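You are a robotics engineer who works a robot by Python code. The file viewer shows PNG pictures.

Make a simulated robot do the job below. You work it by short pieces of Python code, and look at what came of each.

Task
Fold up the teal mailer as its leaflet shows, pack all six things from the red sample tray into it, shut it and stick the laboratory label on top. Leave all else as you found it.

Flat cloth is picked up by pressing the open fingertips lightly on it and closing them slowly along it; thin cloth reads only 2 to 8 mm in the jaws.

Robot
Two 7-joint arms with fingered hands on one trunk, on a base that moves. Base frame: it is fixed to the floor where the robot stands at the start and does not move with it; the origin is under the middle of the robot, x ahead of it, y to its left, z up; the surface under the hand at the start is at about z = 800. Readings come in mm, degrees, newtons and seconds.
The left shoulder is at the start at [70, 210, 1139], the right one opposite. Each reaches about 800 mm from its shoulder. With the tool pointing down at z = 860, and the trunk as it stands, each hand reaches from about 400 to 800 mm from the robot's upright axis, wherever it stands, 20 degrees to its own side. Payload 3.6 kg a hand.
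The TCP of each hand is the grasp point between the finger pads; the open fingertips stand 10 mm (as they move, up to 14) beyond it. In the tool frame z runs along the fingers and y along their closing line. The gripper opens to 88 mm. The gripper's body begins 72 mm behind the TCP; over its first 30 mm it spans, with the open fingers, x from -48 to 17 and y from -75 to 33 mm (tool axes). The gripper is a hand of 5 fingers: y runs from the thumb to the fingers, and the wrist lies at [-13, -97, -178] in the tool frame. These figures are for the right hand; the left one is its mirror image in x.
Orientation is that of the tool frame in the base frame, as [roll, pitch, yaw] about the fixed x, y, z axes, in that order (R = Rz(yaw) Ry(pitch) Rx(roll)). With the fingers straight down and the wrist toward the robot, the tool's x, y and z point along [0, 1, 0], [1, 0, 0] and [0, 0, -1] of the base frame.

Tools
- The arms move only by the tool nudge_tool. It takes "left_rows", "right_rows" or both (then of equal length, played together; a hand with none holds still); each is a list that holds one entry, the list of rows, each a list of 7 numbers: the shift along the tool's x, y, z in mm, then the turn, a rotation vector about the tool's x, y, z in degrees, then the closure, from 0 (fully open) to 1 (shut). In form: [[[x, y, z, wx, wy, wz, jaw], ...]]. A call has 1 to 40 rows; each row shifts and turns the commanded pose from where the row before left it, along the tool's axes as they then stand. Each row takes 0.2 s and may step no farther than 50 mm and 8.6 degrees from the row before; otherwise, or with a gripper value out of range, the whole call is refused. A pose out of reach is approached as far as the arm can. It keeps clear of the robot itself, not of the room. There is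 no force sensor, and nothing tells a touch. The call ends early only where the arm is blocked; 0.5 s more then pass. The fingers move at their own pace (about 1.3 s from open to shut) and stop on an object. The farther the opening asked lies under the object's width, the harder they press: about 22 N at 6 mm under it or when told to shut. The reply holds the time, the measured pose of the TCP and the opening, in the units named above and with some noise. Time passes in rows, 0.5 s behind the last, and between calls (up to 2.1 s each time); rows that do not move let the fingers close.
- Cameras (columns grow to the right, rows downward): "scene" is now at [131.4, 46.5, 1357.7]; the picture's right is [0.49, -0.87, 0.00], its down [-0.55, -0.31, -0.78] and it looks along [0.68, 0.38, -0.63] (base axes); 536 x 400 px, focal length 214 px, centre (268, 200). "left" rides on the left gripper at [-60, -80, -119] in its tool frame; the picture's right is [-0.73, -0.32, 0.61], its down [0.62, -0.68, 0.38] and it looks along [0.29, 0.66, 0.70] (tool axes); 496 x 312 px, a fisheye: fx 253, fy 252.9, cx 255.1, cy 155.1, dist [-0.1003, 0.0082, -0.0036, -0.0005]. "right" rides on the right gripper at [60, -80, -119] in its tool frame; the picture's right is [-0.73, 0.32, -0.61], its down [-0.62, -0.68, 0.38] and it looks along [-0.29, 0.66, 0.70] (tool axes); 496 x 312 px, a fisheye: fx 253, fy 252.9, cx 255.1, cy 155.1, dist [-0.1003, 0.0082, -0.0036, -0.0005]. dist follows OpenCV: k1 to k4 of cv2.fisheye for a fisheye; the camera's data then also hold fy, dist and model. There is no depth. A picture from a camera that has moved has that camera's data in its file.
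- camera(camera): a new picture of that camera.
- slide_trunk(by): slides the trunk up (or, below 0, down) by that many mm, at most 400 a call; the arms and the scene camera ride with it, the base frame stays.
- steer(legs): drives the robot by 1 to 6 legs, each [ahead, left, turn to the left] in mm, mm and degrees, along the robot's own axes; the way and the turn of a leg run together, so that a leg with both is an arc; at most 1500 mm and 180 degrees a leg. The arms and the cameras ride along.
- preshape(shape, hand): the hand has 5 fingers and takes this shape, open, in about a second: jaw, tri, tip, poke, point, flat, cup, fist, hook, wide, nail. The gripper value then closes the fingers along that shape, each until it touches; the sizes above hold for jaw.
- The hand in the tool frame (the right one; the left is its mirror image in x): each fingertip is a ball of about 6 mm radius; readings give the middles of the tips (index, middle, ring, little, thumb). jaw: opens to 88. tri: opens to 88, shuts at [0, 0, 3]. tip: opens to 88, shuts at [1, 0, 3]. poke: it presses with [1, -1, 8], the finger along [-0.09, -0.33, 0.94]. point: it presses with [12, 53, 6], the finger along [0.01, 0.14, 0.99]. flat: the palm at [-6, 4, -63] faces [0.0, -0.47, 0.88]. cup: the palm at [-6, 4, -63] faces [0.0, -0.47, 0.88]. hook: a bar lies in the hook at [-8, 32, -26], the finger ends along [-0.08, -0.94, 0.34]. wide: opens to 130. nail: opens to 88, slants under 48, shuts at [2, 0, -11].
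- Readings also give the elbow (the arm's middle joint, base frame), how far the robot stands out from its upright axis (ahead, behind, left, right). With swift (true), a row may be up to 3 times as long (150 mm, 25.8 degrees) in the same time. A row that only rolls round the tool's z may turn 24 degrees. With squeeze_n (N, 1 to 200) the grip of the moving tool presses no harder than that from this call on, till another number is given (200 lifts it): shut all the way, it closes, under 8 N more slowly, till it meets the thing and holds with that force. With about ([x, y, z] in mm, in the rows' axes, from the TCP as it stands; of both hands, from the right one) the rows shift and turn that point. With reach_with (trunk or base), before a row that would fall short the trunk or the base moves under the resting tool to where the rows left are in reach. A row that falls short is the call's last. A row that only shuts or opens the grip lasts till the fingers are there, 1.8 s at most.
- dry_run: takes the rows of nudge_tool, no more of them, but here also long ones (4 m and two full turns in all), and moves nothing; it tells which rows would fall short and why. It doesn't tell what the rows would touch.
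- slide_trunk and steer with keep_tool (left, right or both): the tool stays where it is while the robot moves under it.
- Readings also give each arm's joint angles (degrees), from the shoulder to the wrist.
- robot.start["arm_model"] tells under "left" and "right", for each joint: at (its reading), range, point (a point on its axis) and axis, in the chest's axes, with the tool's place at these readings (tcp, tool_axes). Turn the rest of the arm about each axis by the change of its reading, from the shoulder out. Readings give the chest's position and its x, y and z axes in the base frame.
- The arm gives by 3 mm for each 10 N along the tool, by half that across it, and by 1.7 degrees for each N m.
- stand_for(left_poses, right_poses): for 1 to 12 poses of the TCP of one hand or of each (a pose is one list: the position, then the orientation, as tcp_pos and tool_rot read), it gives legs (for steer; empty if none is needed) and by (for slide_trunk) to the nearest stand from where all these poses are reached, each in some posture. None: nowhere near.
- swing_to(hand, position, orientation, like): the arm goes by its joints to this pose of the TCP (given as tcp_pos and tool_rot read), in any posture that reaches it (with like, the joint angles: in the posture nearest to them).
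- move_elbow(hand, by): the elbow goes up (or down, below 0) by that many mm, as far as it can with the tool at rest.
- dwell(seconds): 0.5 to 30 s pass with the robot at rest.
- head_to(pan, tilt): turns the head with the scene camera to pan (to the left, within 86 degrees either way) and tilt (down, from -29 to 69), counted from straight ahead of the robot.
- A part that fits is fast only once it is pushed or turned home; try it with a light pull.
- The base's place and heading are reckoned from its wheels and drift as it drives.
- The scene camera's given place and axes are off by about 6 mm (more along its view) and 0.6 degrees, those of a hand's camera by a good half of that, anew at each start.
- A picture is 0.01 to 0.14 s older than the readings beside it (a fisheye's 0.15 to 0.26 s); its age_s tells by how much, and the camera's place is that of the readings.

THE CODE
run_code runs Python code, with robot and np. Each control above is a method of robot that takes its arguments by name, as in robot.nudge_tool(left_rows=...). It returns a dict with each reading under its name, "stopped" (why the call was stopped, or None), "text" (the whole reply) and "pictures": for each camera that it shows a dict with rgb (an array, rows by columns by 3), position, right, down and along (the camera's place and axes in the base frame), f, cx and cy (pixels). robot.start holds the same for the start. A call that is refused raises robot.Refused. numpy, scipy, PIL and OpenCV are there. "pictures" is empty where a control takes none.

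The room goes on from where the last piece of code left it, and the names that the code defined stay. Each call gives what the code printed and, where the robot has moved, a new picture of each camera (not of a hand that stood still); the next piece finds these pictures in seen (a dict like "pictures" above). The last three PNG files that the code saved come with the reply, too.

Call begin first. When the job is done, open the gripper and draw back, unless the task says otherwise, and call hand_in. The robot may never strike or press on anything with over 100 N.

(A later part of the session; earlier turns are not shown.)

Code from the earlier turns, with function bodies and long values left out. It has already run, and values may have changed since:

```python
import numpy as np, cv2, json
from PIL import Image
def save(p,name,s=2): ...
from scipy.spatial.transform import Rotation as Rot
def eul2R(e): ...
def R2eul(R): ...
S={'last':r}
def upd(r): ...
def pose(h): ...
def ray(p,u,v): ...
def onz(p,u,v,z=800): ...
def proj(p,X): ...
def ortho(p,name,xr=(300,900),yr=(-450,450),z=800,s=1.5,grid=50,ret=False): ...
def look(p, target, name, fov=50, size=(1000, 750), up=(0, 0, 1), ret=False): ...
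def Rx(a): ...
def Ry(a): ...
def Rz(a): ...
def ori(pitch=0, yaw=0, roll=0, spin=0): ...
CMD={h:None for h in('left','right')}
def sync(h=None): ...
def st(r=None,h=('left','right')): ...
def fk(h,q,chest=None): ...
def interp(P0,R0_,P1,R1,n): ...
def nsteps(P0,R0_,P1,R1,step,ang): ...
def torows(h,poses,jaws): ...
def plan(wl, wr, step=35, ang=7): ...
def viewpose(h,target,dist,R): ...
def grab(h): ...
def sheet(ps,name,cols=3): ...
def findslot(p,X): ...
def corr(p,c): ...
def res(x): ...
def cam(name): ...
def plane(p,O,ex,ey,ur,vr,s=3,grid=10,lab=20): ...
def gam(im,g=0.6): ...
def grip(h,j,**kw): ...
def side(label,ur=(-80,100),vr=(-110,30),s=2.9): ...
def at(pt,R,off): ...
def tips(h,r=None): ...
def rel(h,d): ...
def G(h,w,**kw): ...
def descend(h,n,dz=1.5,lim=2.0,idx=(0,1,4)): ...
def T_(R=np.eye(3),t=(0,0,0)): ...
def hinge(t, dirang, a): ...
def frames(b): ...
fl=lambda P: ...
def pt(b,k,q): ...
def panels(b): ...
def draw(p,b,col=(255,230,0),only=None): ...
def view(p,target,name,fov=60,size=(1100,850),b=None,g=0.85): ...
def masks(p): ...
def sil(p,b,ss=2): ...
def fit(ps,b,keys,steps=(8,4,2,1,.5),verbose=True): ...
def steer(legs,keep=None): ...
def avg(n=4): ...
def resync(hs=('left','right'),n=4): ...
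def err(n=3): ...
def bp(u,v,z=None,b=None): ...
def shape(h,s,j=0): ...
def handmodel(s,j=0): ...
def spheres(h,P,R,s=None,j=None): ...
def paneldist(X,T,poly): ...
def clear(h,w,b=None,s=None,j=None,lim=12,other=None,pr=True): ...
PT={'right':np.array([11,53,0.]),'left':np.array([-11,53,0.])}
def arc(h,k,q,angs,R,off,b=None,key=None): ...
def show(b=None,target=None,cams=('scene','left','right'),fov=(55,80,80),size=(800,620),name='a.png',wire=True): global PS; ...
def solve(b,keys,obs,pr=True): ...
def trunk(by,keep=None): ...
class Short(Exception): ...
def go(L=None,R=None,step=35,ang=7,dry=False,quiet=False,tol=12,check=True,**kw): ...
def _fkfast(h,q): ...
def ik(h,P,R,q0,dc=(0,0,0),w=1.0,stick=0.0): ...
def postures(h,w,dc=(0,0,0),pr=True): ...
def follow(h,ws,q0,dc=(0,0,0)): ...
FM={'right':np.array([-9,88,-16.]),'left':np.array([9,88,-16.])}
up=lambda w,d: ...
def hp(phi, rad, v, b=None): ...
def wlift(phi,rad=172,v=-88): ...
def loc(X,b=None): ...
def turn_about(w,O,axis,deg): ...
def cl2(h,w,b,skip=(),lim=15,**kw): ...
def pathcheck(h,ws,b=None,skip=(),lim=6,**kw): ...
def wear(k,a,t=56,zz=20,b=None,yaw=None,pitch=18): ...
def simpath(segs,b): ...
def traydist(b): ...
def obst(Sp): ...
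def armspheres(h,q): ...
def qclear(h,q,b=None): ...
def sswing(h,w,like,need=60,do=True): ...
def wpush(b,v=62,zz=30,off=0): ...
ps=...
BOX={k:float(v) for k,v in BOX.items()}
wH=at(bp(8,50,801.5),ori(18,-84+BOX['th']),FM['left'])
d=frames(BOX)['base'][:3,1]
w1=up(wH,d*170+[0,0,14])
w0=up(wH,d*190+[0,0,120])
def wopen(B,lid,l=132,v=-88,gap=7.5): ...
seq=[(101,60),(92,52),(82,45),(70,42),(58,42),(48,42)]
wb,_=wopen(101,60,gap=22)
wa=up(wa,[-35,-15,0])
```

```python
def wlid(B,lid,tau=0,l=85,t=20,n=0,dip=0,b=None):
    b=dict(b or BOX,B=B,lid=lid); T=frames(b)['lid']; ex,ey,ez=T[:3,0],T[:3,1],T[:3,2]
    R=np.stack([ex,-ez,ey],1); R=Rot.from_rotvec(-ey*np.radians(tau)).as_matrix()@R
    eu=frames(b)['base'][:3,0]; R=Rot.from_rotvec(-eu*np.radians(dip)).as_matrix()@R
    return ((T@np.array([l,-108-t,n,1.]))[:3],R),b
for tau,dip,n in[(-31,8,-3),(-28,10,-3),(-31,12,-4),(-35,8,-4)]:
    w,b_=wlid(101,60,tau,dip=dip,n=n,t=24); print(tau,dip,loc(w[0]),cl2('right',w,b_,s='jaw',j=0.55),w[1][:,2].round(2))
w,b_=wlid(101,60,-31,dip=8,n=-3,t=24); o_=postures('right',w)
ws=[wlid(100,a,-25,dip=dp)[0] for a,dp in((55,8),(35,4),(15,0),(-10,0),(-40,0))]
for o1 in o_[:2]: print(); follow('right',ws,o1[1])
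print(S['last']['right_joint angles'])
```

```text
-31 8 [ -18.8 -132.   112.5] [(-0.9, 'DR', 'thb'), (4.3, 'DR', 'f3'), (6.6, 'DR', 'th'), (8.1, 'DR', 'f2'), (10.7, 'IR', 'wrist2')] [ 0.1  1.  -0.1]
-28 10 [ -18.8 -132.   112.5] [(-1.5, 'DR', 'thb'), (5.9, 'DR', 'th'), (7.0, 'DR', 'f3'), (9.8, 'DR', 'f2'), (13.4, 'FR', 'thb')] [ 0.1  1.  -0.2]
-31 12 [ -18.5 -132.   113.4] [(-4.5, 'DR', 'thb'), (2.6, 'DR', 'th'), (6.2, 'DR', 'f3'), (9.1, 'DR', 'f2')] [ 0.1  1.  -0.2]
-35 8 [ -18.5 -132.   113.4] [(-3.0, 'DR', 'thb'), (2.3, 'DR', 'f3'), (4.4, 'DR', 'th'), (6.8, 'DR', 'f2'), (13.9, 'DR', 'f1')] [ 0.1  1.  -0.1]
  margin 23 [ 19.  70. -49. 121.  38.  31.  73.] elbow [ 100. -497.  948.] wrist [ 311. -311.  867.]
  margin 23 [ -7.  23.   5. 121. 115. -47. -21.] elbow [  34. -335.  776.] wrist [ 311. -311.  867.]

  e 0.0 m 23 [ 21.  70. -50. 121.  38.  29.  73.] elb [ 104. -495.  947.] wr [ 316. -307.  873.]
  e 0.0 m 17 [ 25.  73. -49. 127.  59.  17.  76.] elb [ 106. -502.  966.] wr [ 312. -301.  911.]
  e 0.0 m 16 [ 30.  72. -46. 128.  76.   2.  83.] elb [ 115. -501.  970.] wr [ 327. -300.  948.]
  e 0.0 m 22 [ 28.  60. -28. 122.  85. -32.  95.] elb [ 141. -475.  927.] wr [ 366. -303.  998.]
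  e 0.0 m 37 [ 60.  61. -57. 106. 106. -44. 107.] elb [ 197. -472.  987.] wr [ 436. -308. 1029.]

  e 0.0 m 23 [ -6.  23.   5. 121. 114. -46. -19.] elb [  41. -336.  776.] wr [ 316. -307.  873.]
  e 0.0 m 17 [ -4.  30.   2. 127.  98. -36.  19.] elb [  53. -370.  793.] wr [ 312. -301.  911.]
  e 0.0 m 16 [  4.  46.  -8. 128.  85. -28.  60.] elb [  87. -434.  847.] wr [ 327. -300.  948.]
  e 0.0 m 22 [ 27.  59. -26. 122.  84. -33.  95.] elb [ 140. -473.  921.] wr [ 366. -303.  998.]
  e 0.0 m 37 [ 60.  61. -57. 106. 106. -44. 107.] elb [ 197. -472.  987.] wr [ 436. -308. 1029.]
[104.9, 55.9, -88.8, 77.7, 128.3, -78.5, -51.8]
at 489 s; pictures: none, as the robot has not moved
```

```python
shape('right','jaw',0.5)
wG,b_=wlid(101,60,-30,dip=7,n=-1,t=24)
d=frames(BOX)['base'][:3,1]
wA=up(wG,-d*85+[0,0,8]); wB=up(wA,[0,-20,90])
pathcheck('right',[wB,wA,wG],lim=8)
G('right',[wB],step=25,ang=6); G('right',[wA],step=20)
show(BOX,cams=('scene','right'),fov=(75,100),target=pt(BOX,'base',(0,-100,80)))
```

```text
right jaw [[5.0, 27.2, 3.1], [-9.7, 27.9, 4.1], [-22.9, 29.5, -0.2], [-36.2, 30.3, -10.5], [-0.8, -28.1, 3.1]] None
right path 31 steps; worst [((2.6, 'DR', 'thb'), 30), ((5.7, 'DR', 'th'), 27), ((6.5, 'DR', 'thb'), 29), ((6.8, 'DR', 'th'), 26)]
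right [384.0, -236.2, 1009.6] [100.7, -48.7, 167.3] gap 42.7 err [-0.4 -1.1  0. ] [-0.   0.2 -0.2] q [-15.6, 55.5, 17.9, 120.7, 158.6, -39.2, -34.6] elb [25.3, -471.5, 893.1]
right [383.9, -215.4, 918.5] [100.6, -48.6, 167.6] gap 42.7 err [-0.5 -0.3 -1.1] [ 0.   0.1 -0. ] q [-13.4, 38.3, 11.9, 114.4, 142.6, -49.2, -36.0] elb [15.0, -407.5, 823.0]
at 498 s; pictures: scene, right, a.png
```

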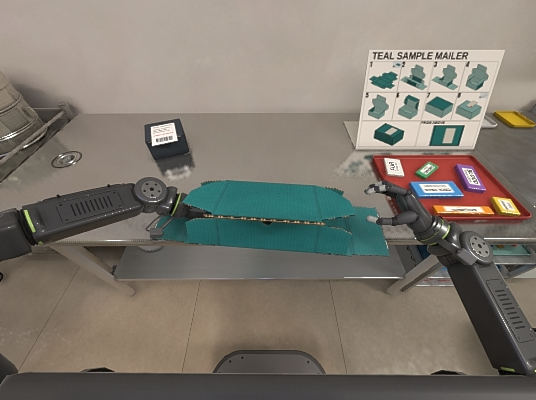

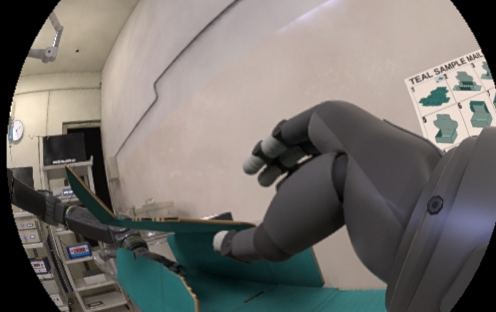

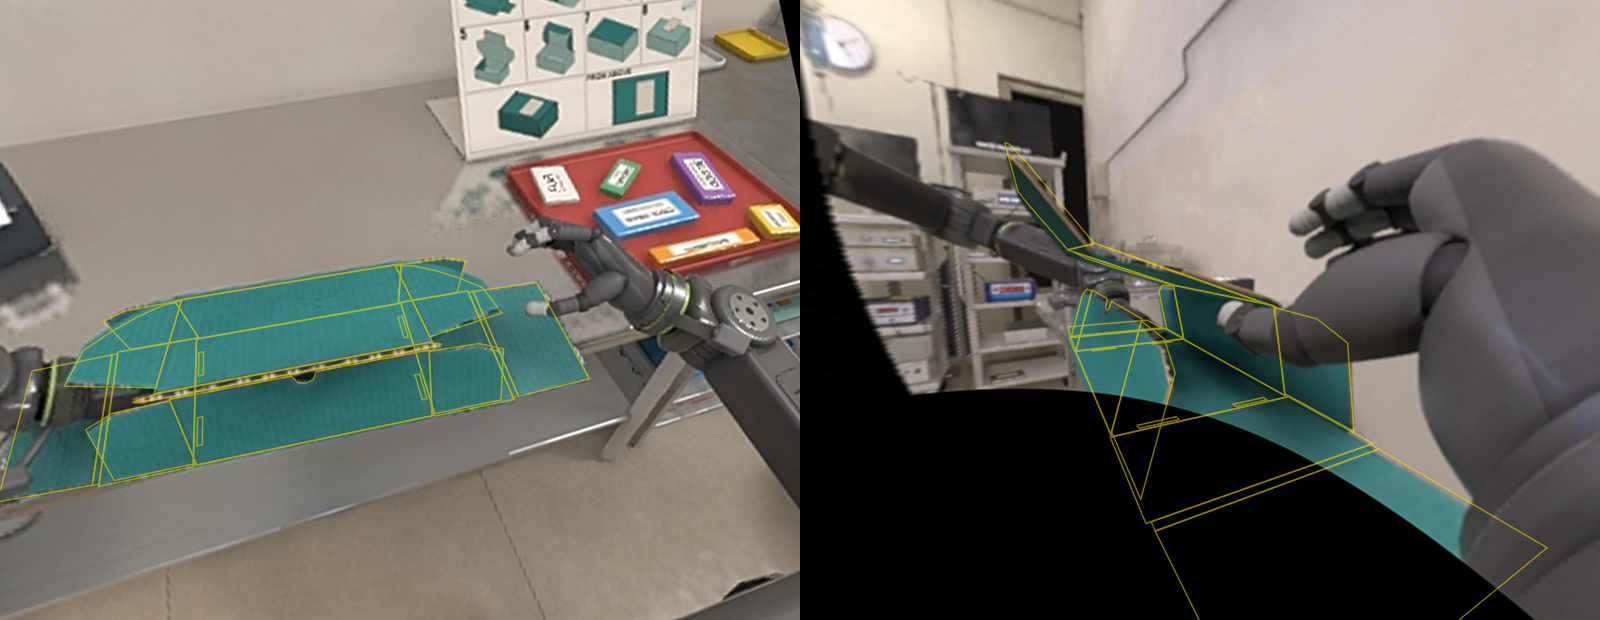

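```python
r=upd(robot.move_elbow(hand='right',by=90)); st(r,('right',))
G('right',[wG],step=12)
ws=[]
for B_,l_,tau,dip,j in[(100,52,-26,6,.55),(99,44,-22,4,.62),(98,35,-20,2,.7)]:
    w,b_=wlid(B_,l_,tau,dip=dip,t=22); ws.append((w[0],w[1],j)); print(cl2('right',w,b_,j=j))
G('right',ws,step=6,ang=3)
ps=cam('scene'); b=fit([ps],dict(BOX,B=95,lid=45),['x','y','th','B','lid','T'])
show(b,cams=('scene','right'),fov=(75,100),target=pt(BOX,'base',(0,-100,110)))
```

```text
right [384.1, -215.7, 918.6] [100.6, -48.6, 167.6] gap 42.7 err [-0.3 -0.6 -1. ] [ 0.   0.1 -0. ] q [-16.0, 51.0, 4.9, 114.4, 162.0, -42.9, -52.4] elb [17.0, -449.3, 869.4]
right [392.0, -129.3, 912.5] [100.6, -48.6, 167.6] gap 42.7 err [1.1 1.1 0.9] [ 0.   0.1 -0. ] q [-8.0, 38.8, -5.2, 120.3, 140.2, -33.6, -40.9] elb [38.2, -403.5, 817.8]
[(4.4, 'DR', 'f3'), (4.9, 'DR', 'thb'), (7.8, 'DR', 'f2'), (13.0, 'DR', 'th'), (13.2, 'DR', 'f1')]
[(4.1, 'DR', 'f3'), (6.9, 'DR', 'thb'), (7.1, 'DR', 'f2'), (11.4, 'DR', 'th'), (11.8, 'DR', 'f1')]
[(1.8, 'DR', 'f3'), (4.9, 'DR', 'f2'), (7.4, 'DR', 'thb'), (8.4, 'DR', 'th'), (9.2, 'DR', 'f1')]
right [418.2, -129.7, 945.2] [94.6, -66.7, 171.1] gap 21.8 err [ 0.8  0.7 -0.7] [ 0.2 -0.2 -0.3] q [-1.6, 49.1, -11.9, 124.1, 140.2, -17.4, -17.6] elb [62.8, -438.8, 859.9]
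{'x': 420.5, 'y': -0.3, 'th': -4.7, 'B': 95, 'lid': 45, 'T': -30.5} cost 2597
at 505 s; pictures: scene, right, a.png
```

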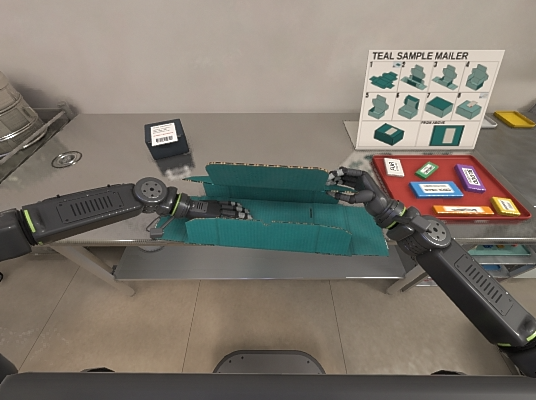

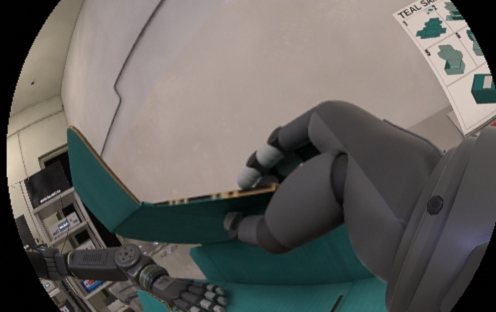

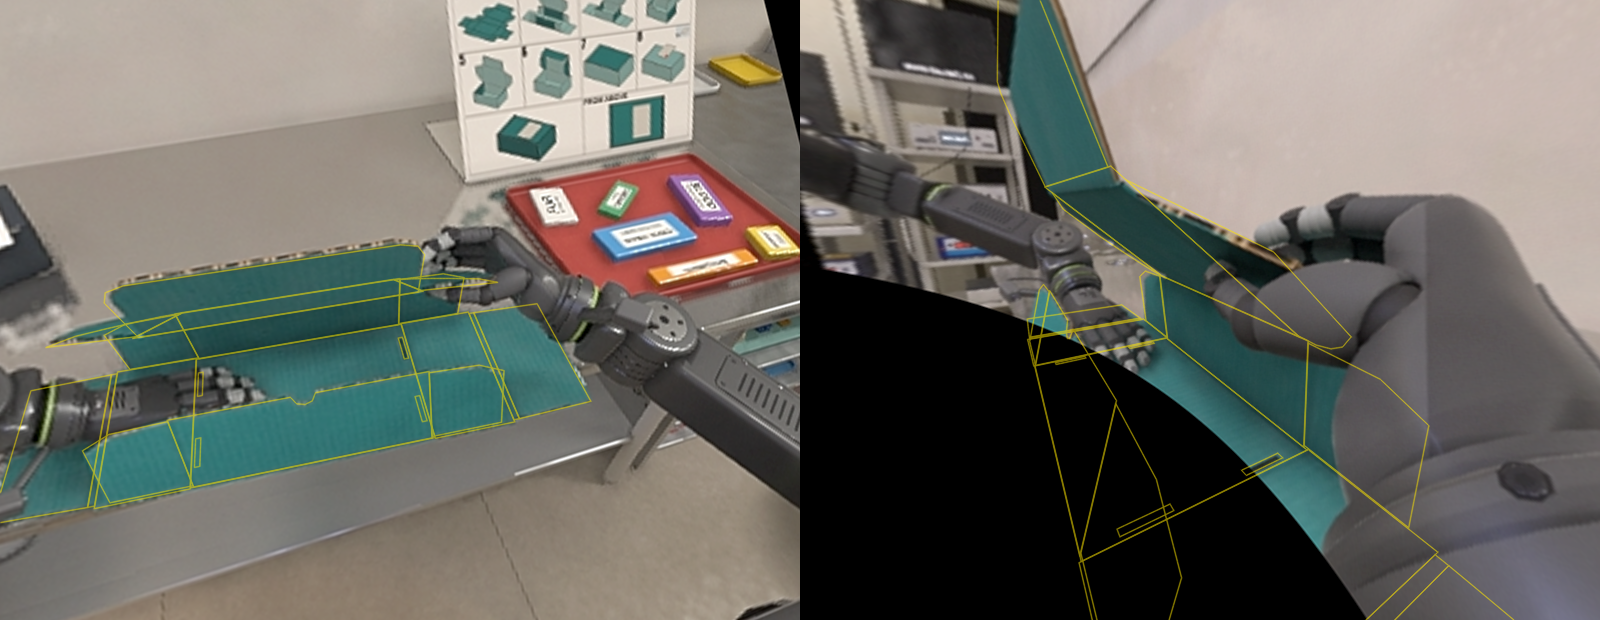

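```python
ws=[]
for B_,l_,tau,dip,j in[(98,35,-18,1,.84),(98,25,-18,0,.86),(98,15,-18,0,.86),(98,5,-18,0,.86)]:
    w,b_=wlid(B_,l_,tau,dip=dip,t=21,l=86); ws.append((w[0],w[1],j))
G('right',ws,step=5,ang=2.5); print(S['last']['right_fingertips'])
ps=cam('scene'); b=fit([ps],dict(BOX,B=95,lid=15),['x','y','th','B','lid','T'])
show(b,cams=('scene','right'),fov=(75,100),target=pt(BOX,'base',(30,-100,120)))
```

```text
right [457.0, -130.8, 967.0] [-87.0, -85.3, -7.5] gap 12.4 err [ 1.   1.6 -0.5] [ 0.2 -0.3 -0.1] q [39.8, 72.4, -53.8, 124.6, 146.4, -0.9, 19.2] elb [129.1, -496.8, 987.4]
[[5.1, 9.5, 3.1], [-8.6, 10.8, 2.6], [-23.0, 16.9, 0.9], [-35.4, 24.1, -10.0], [-1.9, -10.7, 1.1]]
{'x': 420.5, 'y': -0.8, 'th': -4.7, 'B': 94.5, 'lid': 23.5, 'T': -55.0} cost 3228
at 508 s; pictures: scene, right, left, a.png
```

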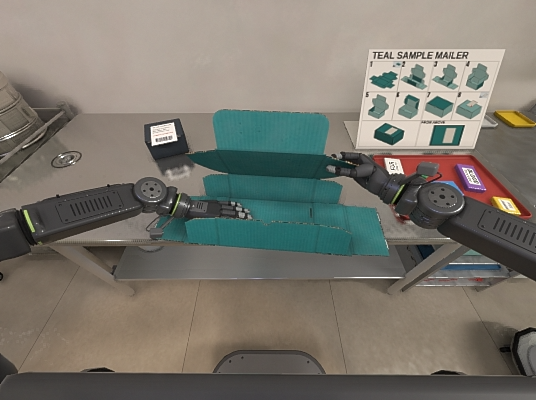

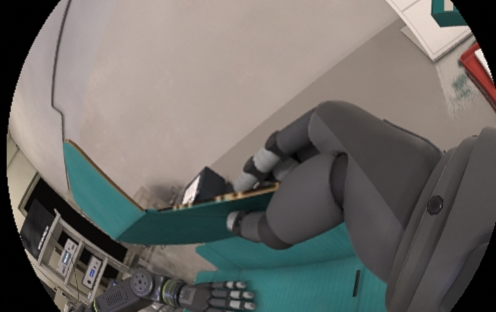

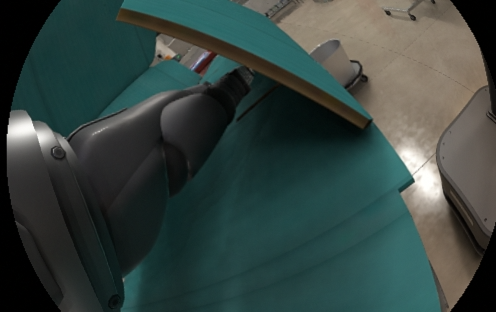

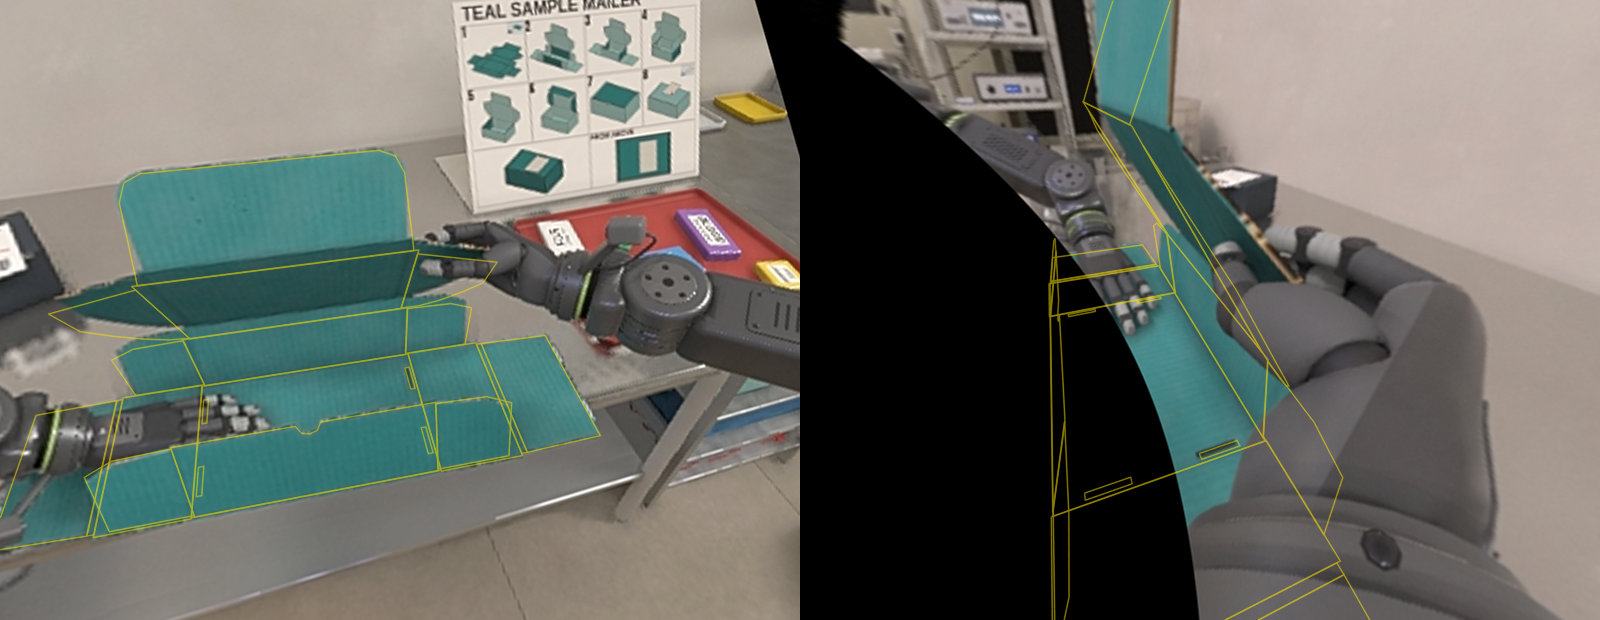

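```python
def wfork(B,lid,j,extra=0,l=78,t=22,b=None):
    y=6+44*(1-j); T=np.array([0,-y-2,0.]); L=np.array([-36,y+3,0.]); D=L-T; dist=np.linalg.norm(D)
    tau=-(np.degrees(np.arctan2(D[1],36))-np.degrees(np.arcsin(17/dist)))-extra
    (P,R),b_=wlid(B,lid,tau,l=l,t=t,n=-1.5,b=b); return (P-R@((T+L)/2),R,j),b_
for j in(.86,.7,.55,.45):
    w,b_=wfork(90,26,j); print(j,loc(w[0]),cl2('right',w,b_,j=j))
print('now',loc(CMD['right'][0]))
ws=[wfork(88,27,.75,8)[0],wfork(90,24,.6,6)[0],wfork(94,18,.5,6)[0],wfork(98,8,.5,6)[0],wfork(98,-2,.5,6)[0]]
follow('right',ws+[wfork(100,-40,.5,8)[0]],S['last']['right_joint angles'])
G('right',ws,step=4,ang=2.5); print(S['last']['right_fingertips'])
def meas(b0,keys=('B','lid'),tgt=(30,-100,120),fv=(75,100)):
    ps=cam('scene'); b=fit([ps],b0,list(keys),steps=(4,2,1,.5)); show(b,cams=('scene','right'),fov=fv,target=pt(BOX,'base',tgt)); return b
b=meas(dict(BOX,B=94,lid=5,T=-33),('B','lid','x','y','th'))
```

```text
0.86 [  40.6 -130.   172. ] [(-4.5, 'DR', 'th'), (-1.0, 'DR', 'thb'), (2.9, 'DR', 'f3'), (5.7, 'DR', 'f2'), (9.7, 'DR', 'f1')]
0.7 [  45.3 -130.   172.2] [(-5.2, 'DR', 'thb'), (-4.3, 'DR', 'th'), (3.2, 'DR', 'f3'), (9.1, 'DR', 'f2'), (11.7, 'DR', 'palm')]
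0.55 [  48.4 -130.   171.6] [(-9.1, 'DR', 'thb'), (-4.1, 'DR', 'th'), (3.5, 'DR', 'f3'), (10.8, 'DR', 'palm'), (11.3, 'DR', 'f2')]
0.45 [  49.9 -130.   171.1] [(-12.0, 'DR', 'thb'), (-4.7, 'DR', 'th'), (3.7, 'DR', 'f3'), (10.4, 'DR', 'palm'), (12.3, 'DR', 'f2')]
now [  45.5 -129.   166.5]
  e 0.0 m 20 [ 16.  56. -18. 124.  83. -28.  80.] elb [ 120. -463.  896.] wr [ 351. -304.  981.]
  e 0.0 m 20 [ 22.  59. -21. 124.  83. -33.  93.] elb [ 129. -472.  916.] wr [ 355. -304.  998.]
  e 0.0 m 20 [ 28.  63. -28. 124.  86. -34. 100.] elb [ 136. -482.  941.] wr [ 358. -304. 1010.]
  e 0.0 m 21 [ 37.  66. -36. 123.  90. -34. 104.] elb [ 145. -488.  962.] wr [ 366. -305. 1020.]
  e 0.0 m 27 [ 51.  66. -49. 117.  99. -38. 107.] elb [ 165. -487.  986.] wr [ 391. -307. 1035.]
  e 0.0 m 21 [ 79.  56. -76.  91. 126. -60. 115.] elb [ 236. -452. 1029.] wr [ 493. -315. 1047.]
right [480.2, -135.0, 973.6] [-90.0, -44.8, -4.5] gap 42.7 err [-0.8  0.3 -0.8] [-0.  -0.4 -0.1] q [112.6, 69.0, -121.8, 117.7, 132.0, -16.4, 85.2] elb [171.6, -489.1, 1098.2]
[[5.2, 27.2, 3.1], [-8.3, 26.7, 3.0], [-23.2, 29.5, 0.8], [-33.8, 33.2, -10.8], [0.6, -28.0, 1.7]]
{'B': 91, 'lid': 0, 'x': 417.5, 'y': -0.3, 'th': -5.3} cost 2941
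at 513 s; pictures: scene, right, left, a.png
```

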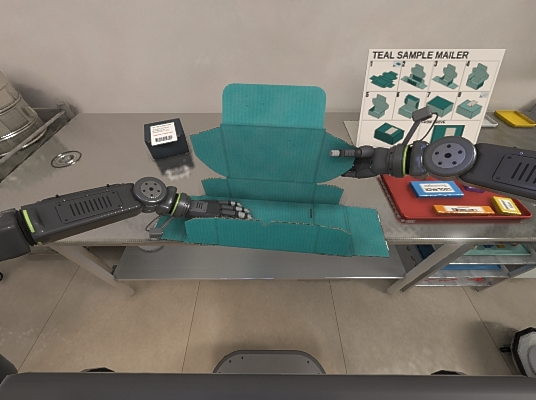

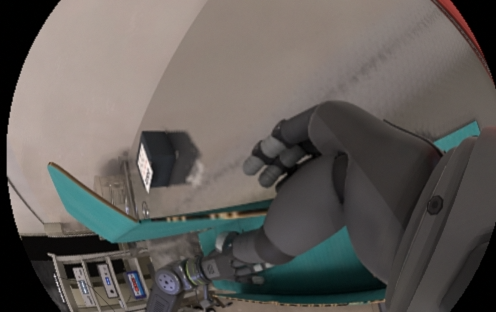

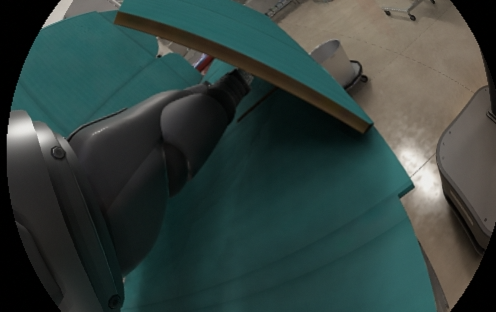

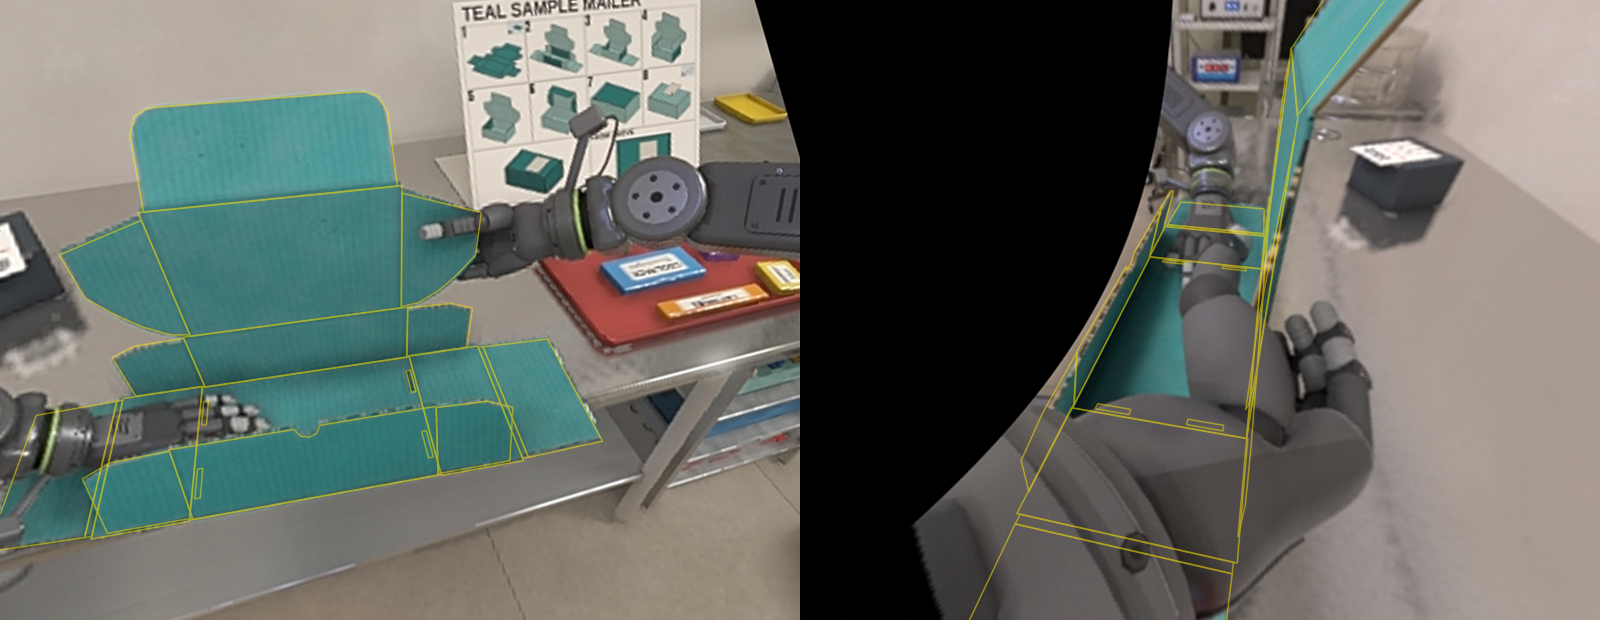

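```python
BOX.update(x=418.5,y=-0.3,th=-5.1,T=-33)
G('right',[wfork(98,a,.5,6)[0] for a in(-10,-18,-26,-34,-42)],step=4,ang=2.5); print(S['last']['right_fingertips'])
ps=cam('scene'); b=fit([ps],dict(BOX,B=91,lid=-40),['B','lid','x','y','th'],steps=(4,2,1,.5)); i1=view(ps,pt(BOX,'base',(30,-60,120)),None,fov=75,size=(800,620),b=b); i2=view(cam('right'),pt(BOX,'base',(60,-100,120)),None,fov=100,size=(800,620),b=b)
G('right',[wfork(97,a,.5,e)[0] for a,e in((-34,4),(-26,0),(-18,-5),(-12,-12),(-8,-20))],step=4,ang=2.5); print(S['last']['right_fingertips'])
ps=cam('scene'); b=fit([ps],dict(b,B=92,lid=-10),['B','lid','x','y','th'],steps=(4,2,1,.5)); i3=view(ps,pt(BOX,'base',(30,-60,120)),None,fov=75,size=(800,620),b=b); i4=view(cam('right'),pt(BOX,'base',(60,-100,120)),None,fov=100,size=(800,620),b=b)
sheet([i1,i2,i3,i4],'a.png',2)
```

```text
right [536.2, -142.7, 947.8] [-89.8, -4.9, -5.2] gap 36.6 err [ 2.1 -1.6 -1.6] [ 0.2 -0.5 -0.1] q [99.9, 55.1, -107.2, 89.4, 145.6, -51.7, 103.7] elb [238.3, -448.8, 1085.6]
[[4.7, 22.4, 3.4], [-8.3, 21.1, 3.4], [-22.9, 20.5, -0.1], [-34.1, 33.0, -11.1], [0.1, -27.2, 1.6]]
{'B': 94.0, 'lid': -45.0, 'x': 418.0, 'y': 0.2, 'th': -5.2} cost 1927
right [483.7, -135.2, 976.7] [-89.4, -63.3, -5.6] gap 44.4 err [ 0.3  1.4 -1.5] [0.3 0.1 0. ] q [93.3, 72.6, -103.9, 120.2, 115.0, -6.5, 81.6] elb [160.2, -500.4, 1059.6]
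[[5.3, 28.3, 2.2], [-9.0, 28.3, 3.0], [-23.6, 29.0, -0.1], [-35.6, 30.1, -9.8], [0.0, -28.5, 1.9]]
{'B': 92, 'lid': -15, 'x': 419.0, 'y': 1.2, 'th': -5.0} cost 2798
at 523 s; pictures: scene, right, a.png
```

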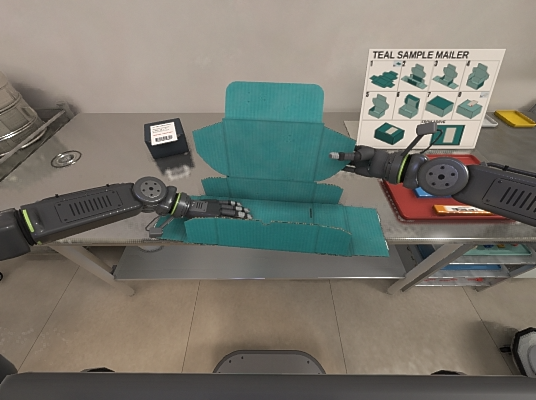

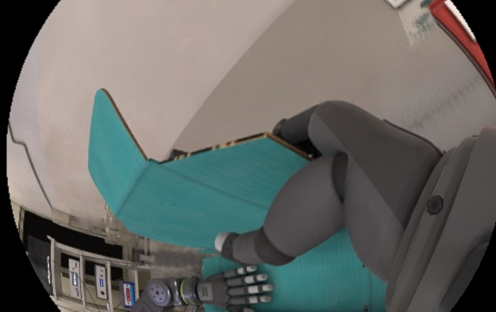

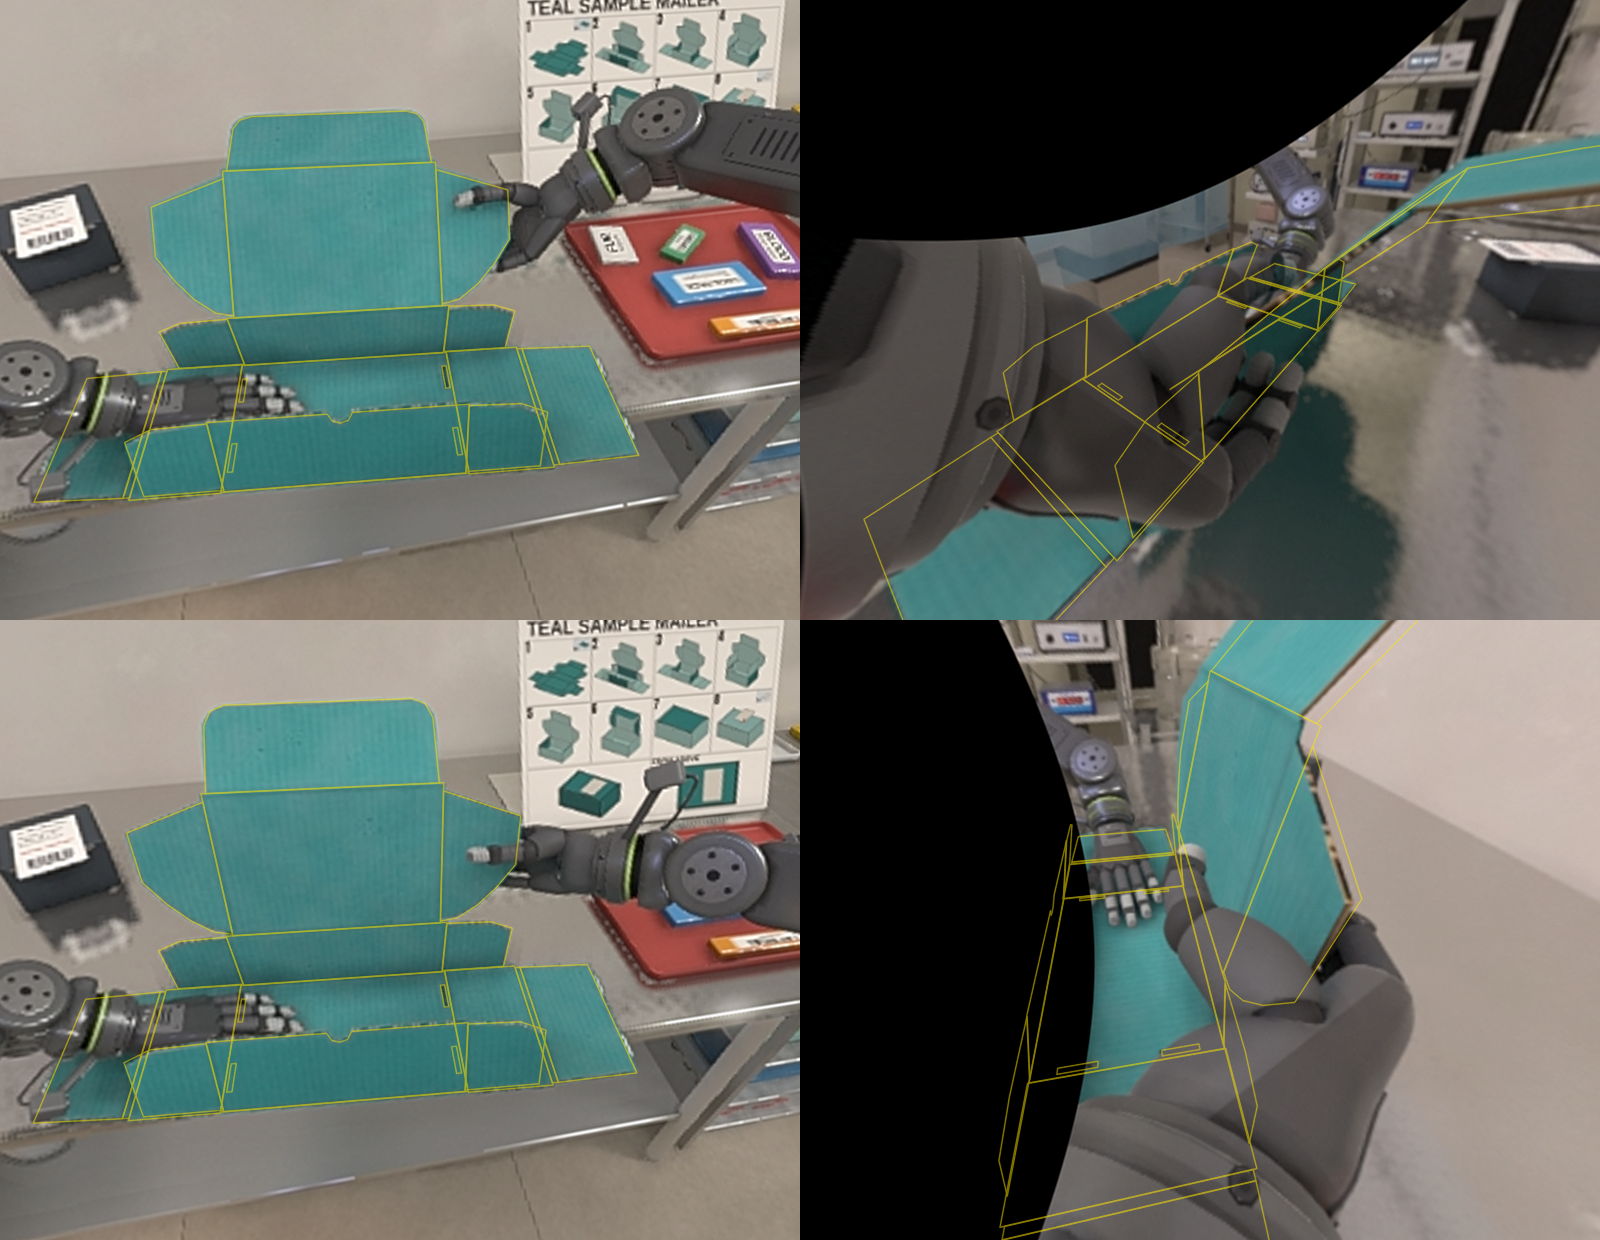

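```python
BOX.update(x=419,y=0.8,th=-5.0,B=92,lid=-14)
w,b_=wlid(92,-14,-12,l=88,t=34,n=-4); print(cl2('right',w,b_,j=0.15))
G('right',[(w[0],w[1],0.15)],step=6,ang=3); upd(robot.dwell(seconds=1))
b=meas(BOX,('B','lid','T','x','y','th'),tgt=(60,-100,100))
```

```text
[(12.9, 'DR', 'thb')]
right [501.1, -146.9, 969.1] [-89.0, -66.0, -5.8] gap 72.8 err [-1.   2.1 -0.6] [ 0.4 -0.   0.1] q [77.0, 71.8, -87.0, 115.1, 126.5, -10.0, 64.3] elb [165.5, -494.5, 1034.1]
{'B': 92, 'lid': -17, 'T': -33, 'x': 419, 'y': 0.8, 'th': -5.0} cost 2797
at 526 s; pictures: scene, right, a.png
```

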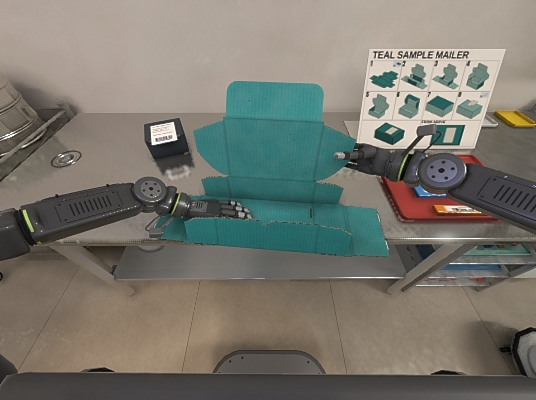

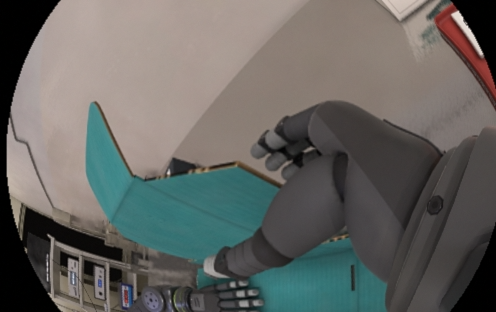

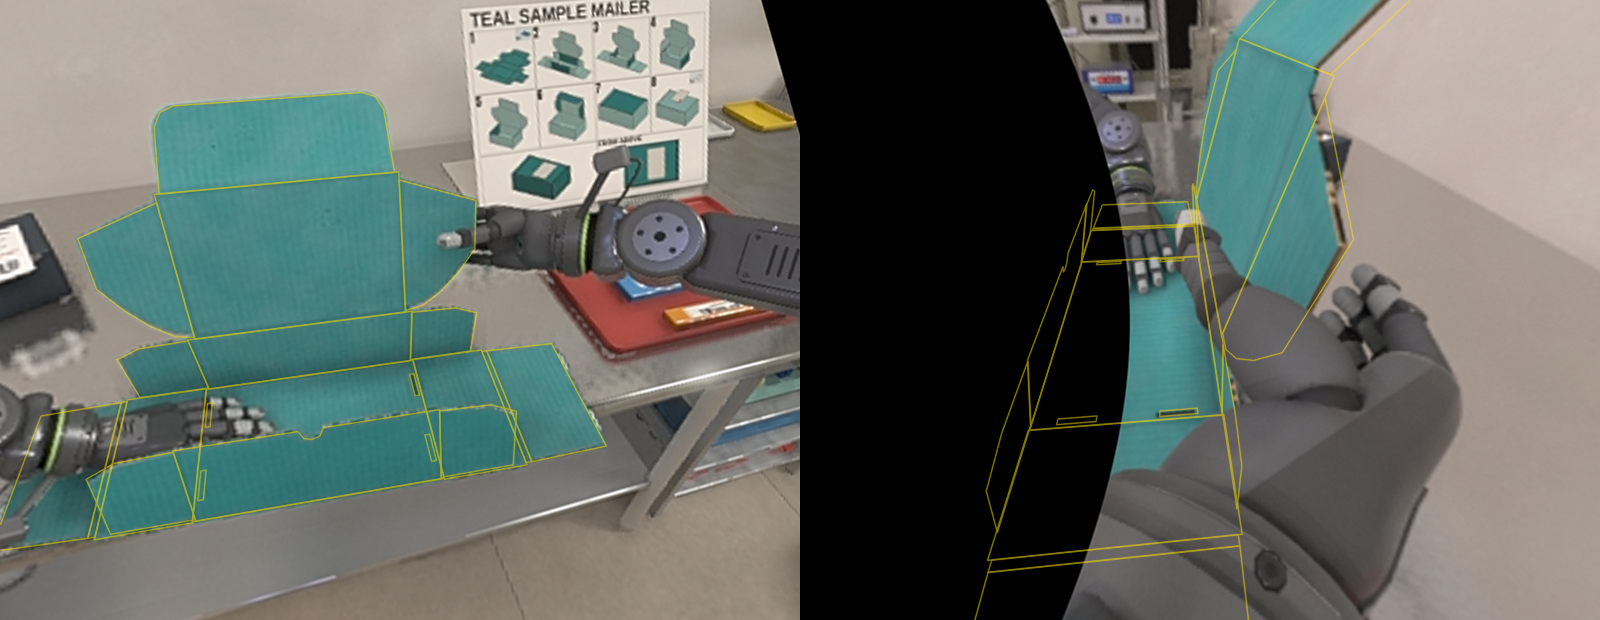

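```python
BOX.update(lid=-15.5)
d=frames(BOX)['base'][:3,1]
G('right',[rel('right',-d*95)],step=15)
shape('right','point')
RS=ori(18,88+BOX['th'])
wS=at(bp(10,-225,900),RS,PT['right'])
ws=[(CMD['right'][0]+[-40,-20,0],None),(up(wS,60)),wS]
pathcheck('right',ws,lim=15); go(R=ws,dry=True)
```

```text
right [493.0, -242.1, 968.0] [-89.0, -66.0, -5.8] gap 72.9 err [-0.8  1.5 -1.7] [ 0.4 -0.   0.1] q [56.7, 80.7, -64.7, 107.5, 152.6, -25.8, 35.6] elb [111.1, -511.4, 1028.7]
right point [[11.0, 52.9, -1.1], [-8.1, -6.2, -47.7], [-21.1, -7.7, -52.1], [-31.4, -7.0, -55.5], [15.7, 26.0, -22.6]] None
right path 33 steps; worst []
23 rows: ['every row is in reach']
at 530 s; pictures: scene, right
```

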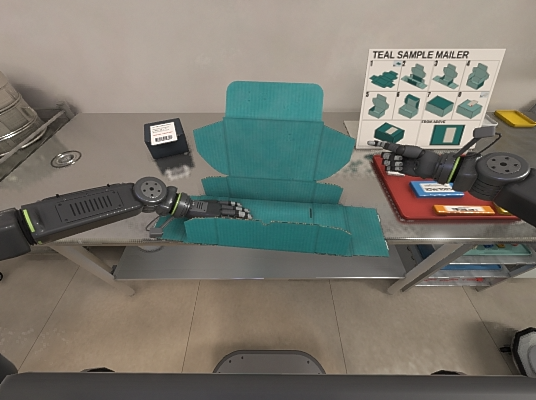

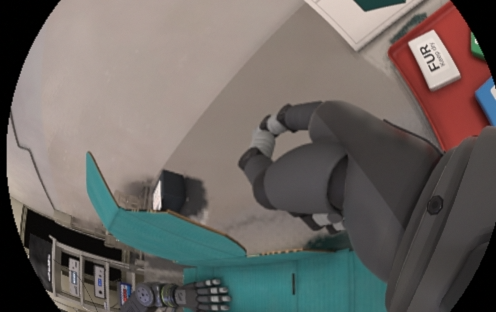

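```python
go(R=ws,step=25,ang=6)
def sight(b=None,h='right',tgt=(0,-150,45),fov=75,name='a.png',size=(1200,850)):
    global VV
    b=b or BOX; VV=look(cam(h),pt(b,'base',tgt),None,fov=fov,size=size); VV['rgb']=gam(VV['rgb'],0.8)
    im=draw(VV,b)
    if name: Image.fromarray(im).save(name)
    return im
sight()
```

```text
right [413.6, -274.7, 883.3] [161.8, -0.2, 173.2] gap 80.5 err [-0.5  0.9 -0.3] [0.2 0.2 0.2] q [39.6, 73.4, -36.9, 101.8, 128.1, -71.2, -67.7] elb [126.2, -500.0, 996.3]
at 537 s; pictures: scene, right, left, a.png
```

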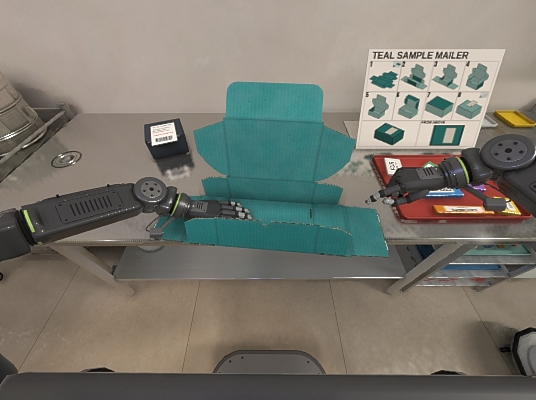

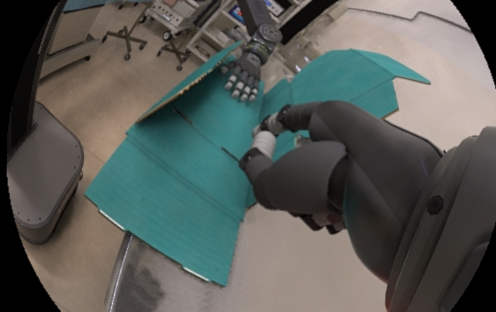

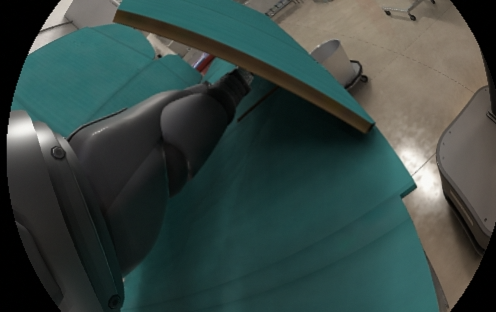

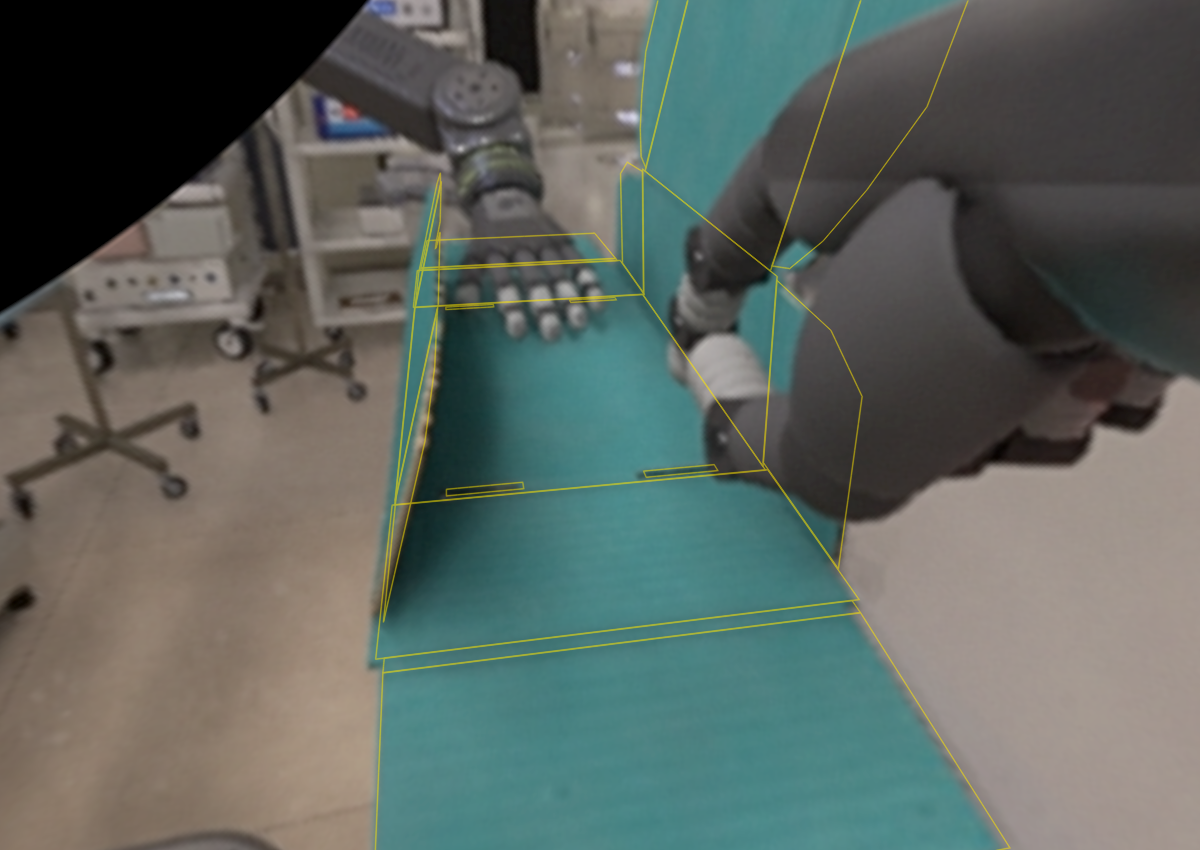

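```python
BOX.update(x=418,F=108)
RF=ori(14,98+BOX['th'])
def wF(a,gap=7.5): return at(pt(dict(BOX,F=a),'F',(62,92,gap)),RF,PT['right'])
w0=wF(108,22)
for a in(108,95,80,72): print(a,cl2('right',wF(a),dict(BOX,F=a)))
pathcheck('right',[up(w0,50),w0],lim=8)
G('right',[up(w0,50),w0],step=20)
G('right',[wF(a) for a in(108,100,92,85,80)],step=5)
i1=sight(dict(BOX,F=80),name=None,size=(800,620),fov=85,tgt=(-40,-100,45))
G('right',[wF(a) for a in(90,100,112)],step=5)
i2=sight(dict(BOX,F=92),name=None,size=(800,620),fov=85,tgt=(-40,-100,45))
i3=view(cam('scene'),pt(BOX,'base',(0,0,40)),None,fov=50,size=(800,620),b=dict(BOX,F=92))
i4=view(cam('left'),pt(BOX,'base',(-70,150,40)),None,fov=100,size=(800,620),b=dict(BOX,F=92))
sheet([i1,i2,i3,i4],'a.png',2)
```

```text
108 [(-4.9, 'FR', 'th'), (-4.7, 'F', 'f0'), (0.7, 'F', 'th'), (1.2, 'FR', 'thb'), (6.1, 'FR', 'f0')]
95 [(-1.4, 'FR', 'th'), (-0.4, 'F', 'f0'), (2.5, 'F', 'th'), (5.5, 'FR', 'thb'), (8.4, 'FR', 'f0')]
80 [(0.2, 'F', 'f0'), (2.8, 'FR', 'th'), (5.5, 'F', 'th'), (10.6, 'FR', 'thb'), (12.1, 'FR', 'f0')]
72 [(0.2, 'F', 'f0'), (5.0, 'FR', 'th'), (7.3, 'F', 'th'), (13.2, 'FR', 'thb'), (14.2, 'FR', 'f0')]
right path 14 steps; worst [((7.2, 'F', 'f0'), 11), ((7.7, 'F', 'f0'), 12)]
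right [386.5, -137.8, 838.7] [165.9, -0.3, -177.2] gap 80.5 err [-0.9  0.7 -1.6] [ 0.1  0.3 -0.2] q [44.5, 57.6, -47.5, 114.1, 108.5, -66.2, -51.8] elb [186.3, -460.0, 946.2]
right [342.7, -133.6, 848.8] [166.1, -0.2, -177.1] gap 80.5 err [-1.4  1.1 -1.7] [-0.1  0.2 -0.1] q [41.5, 63.3, -46.0, 124.5, 108.4, -62.4, -47.4] elb [161.6, -476.5, 957.1]
right [376.8, -136.5, 841.5] [166.0, -0.3, -176.8] gap 0.1 err [-0.7  1.1 -1.4] [-0.   0.3  0.2] q [44.2, 58.9, -47.8, 116.1, 108.9, -65.4, -51.5] elb [180.6, -466.2, 948.9]
at 545 s; pictures: scene, right, a.png
```

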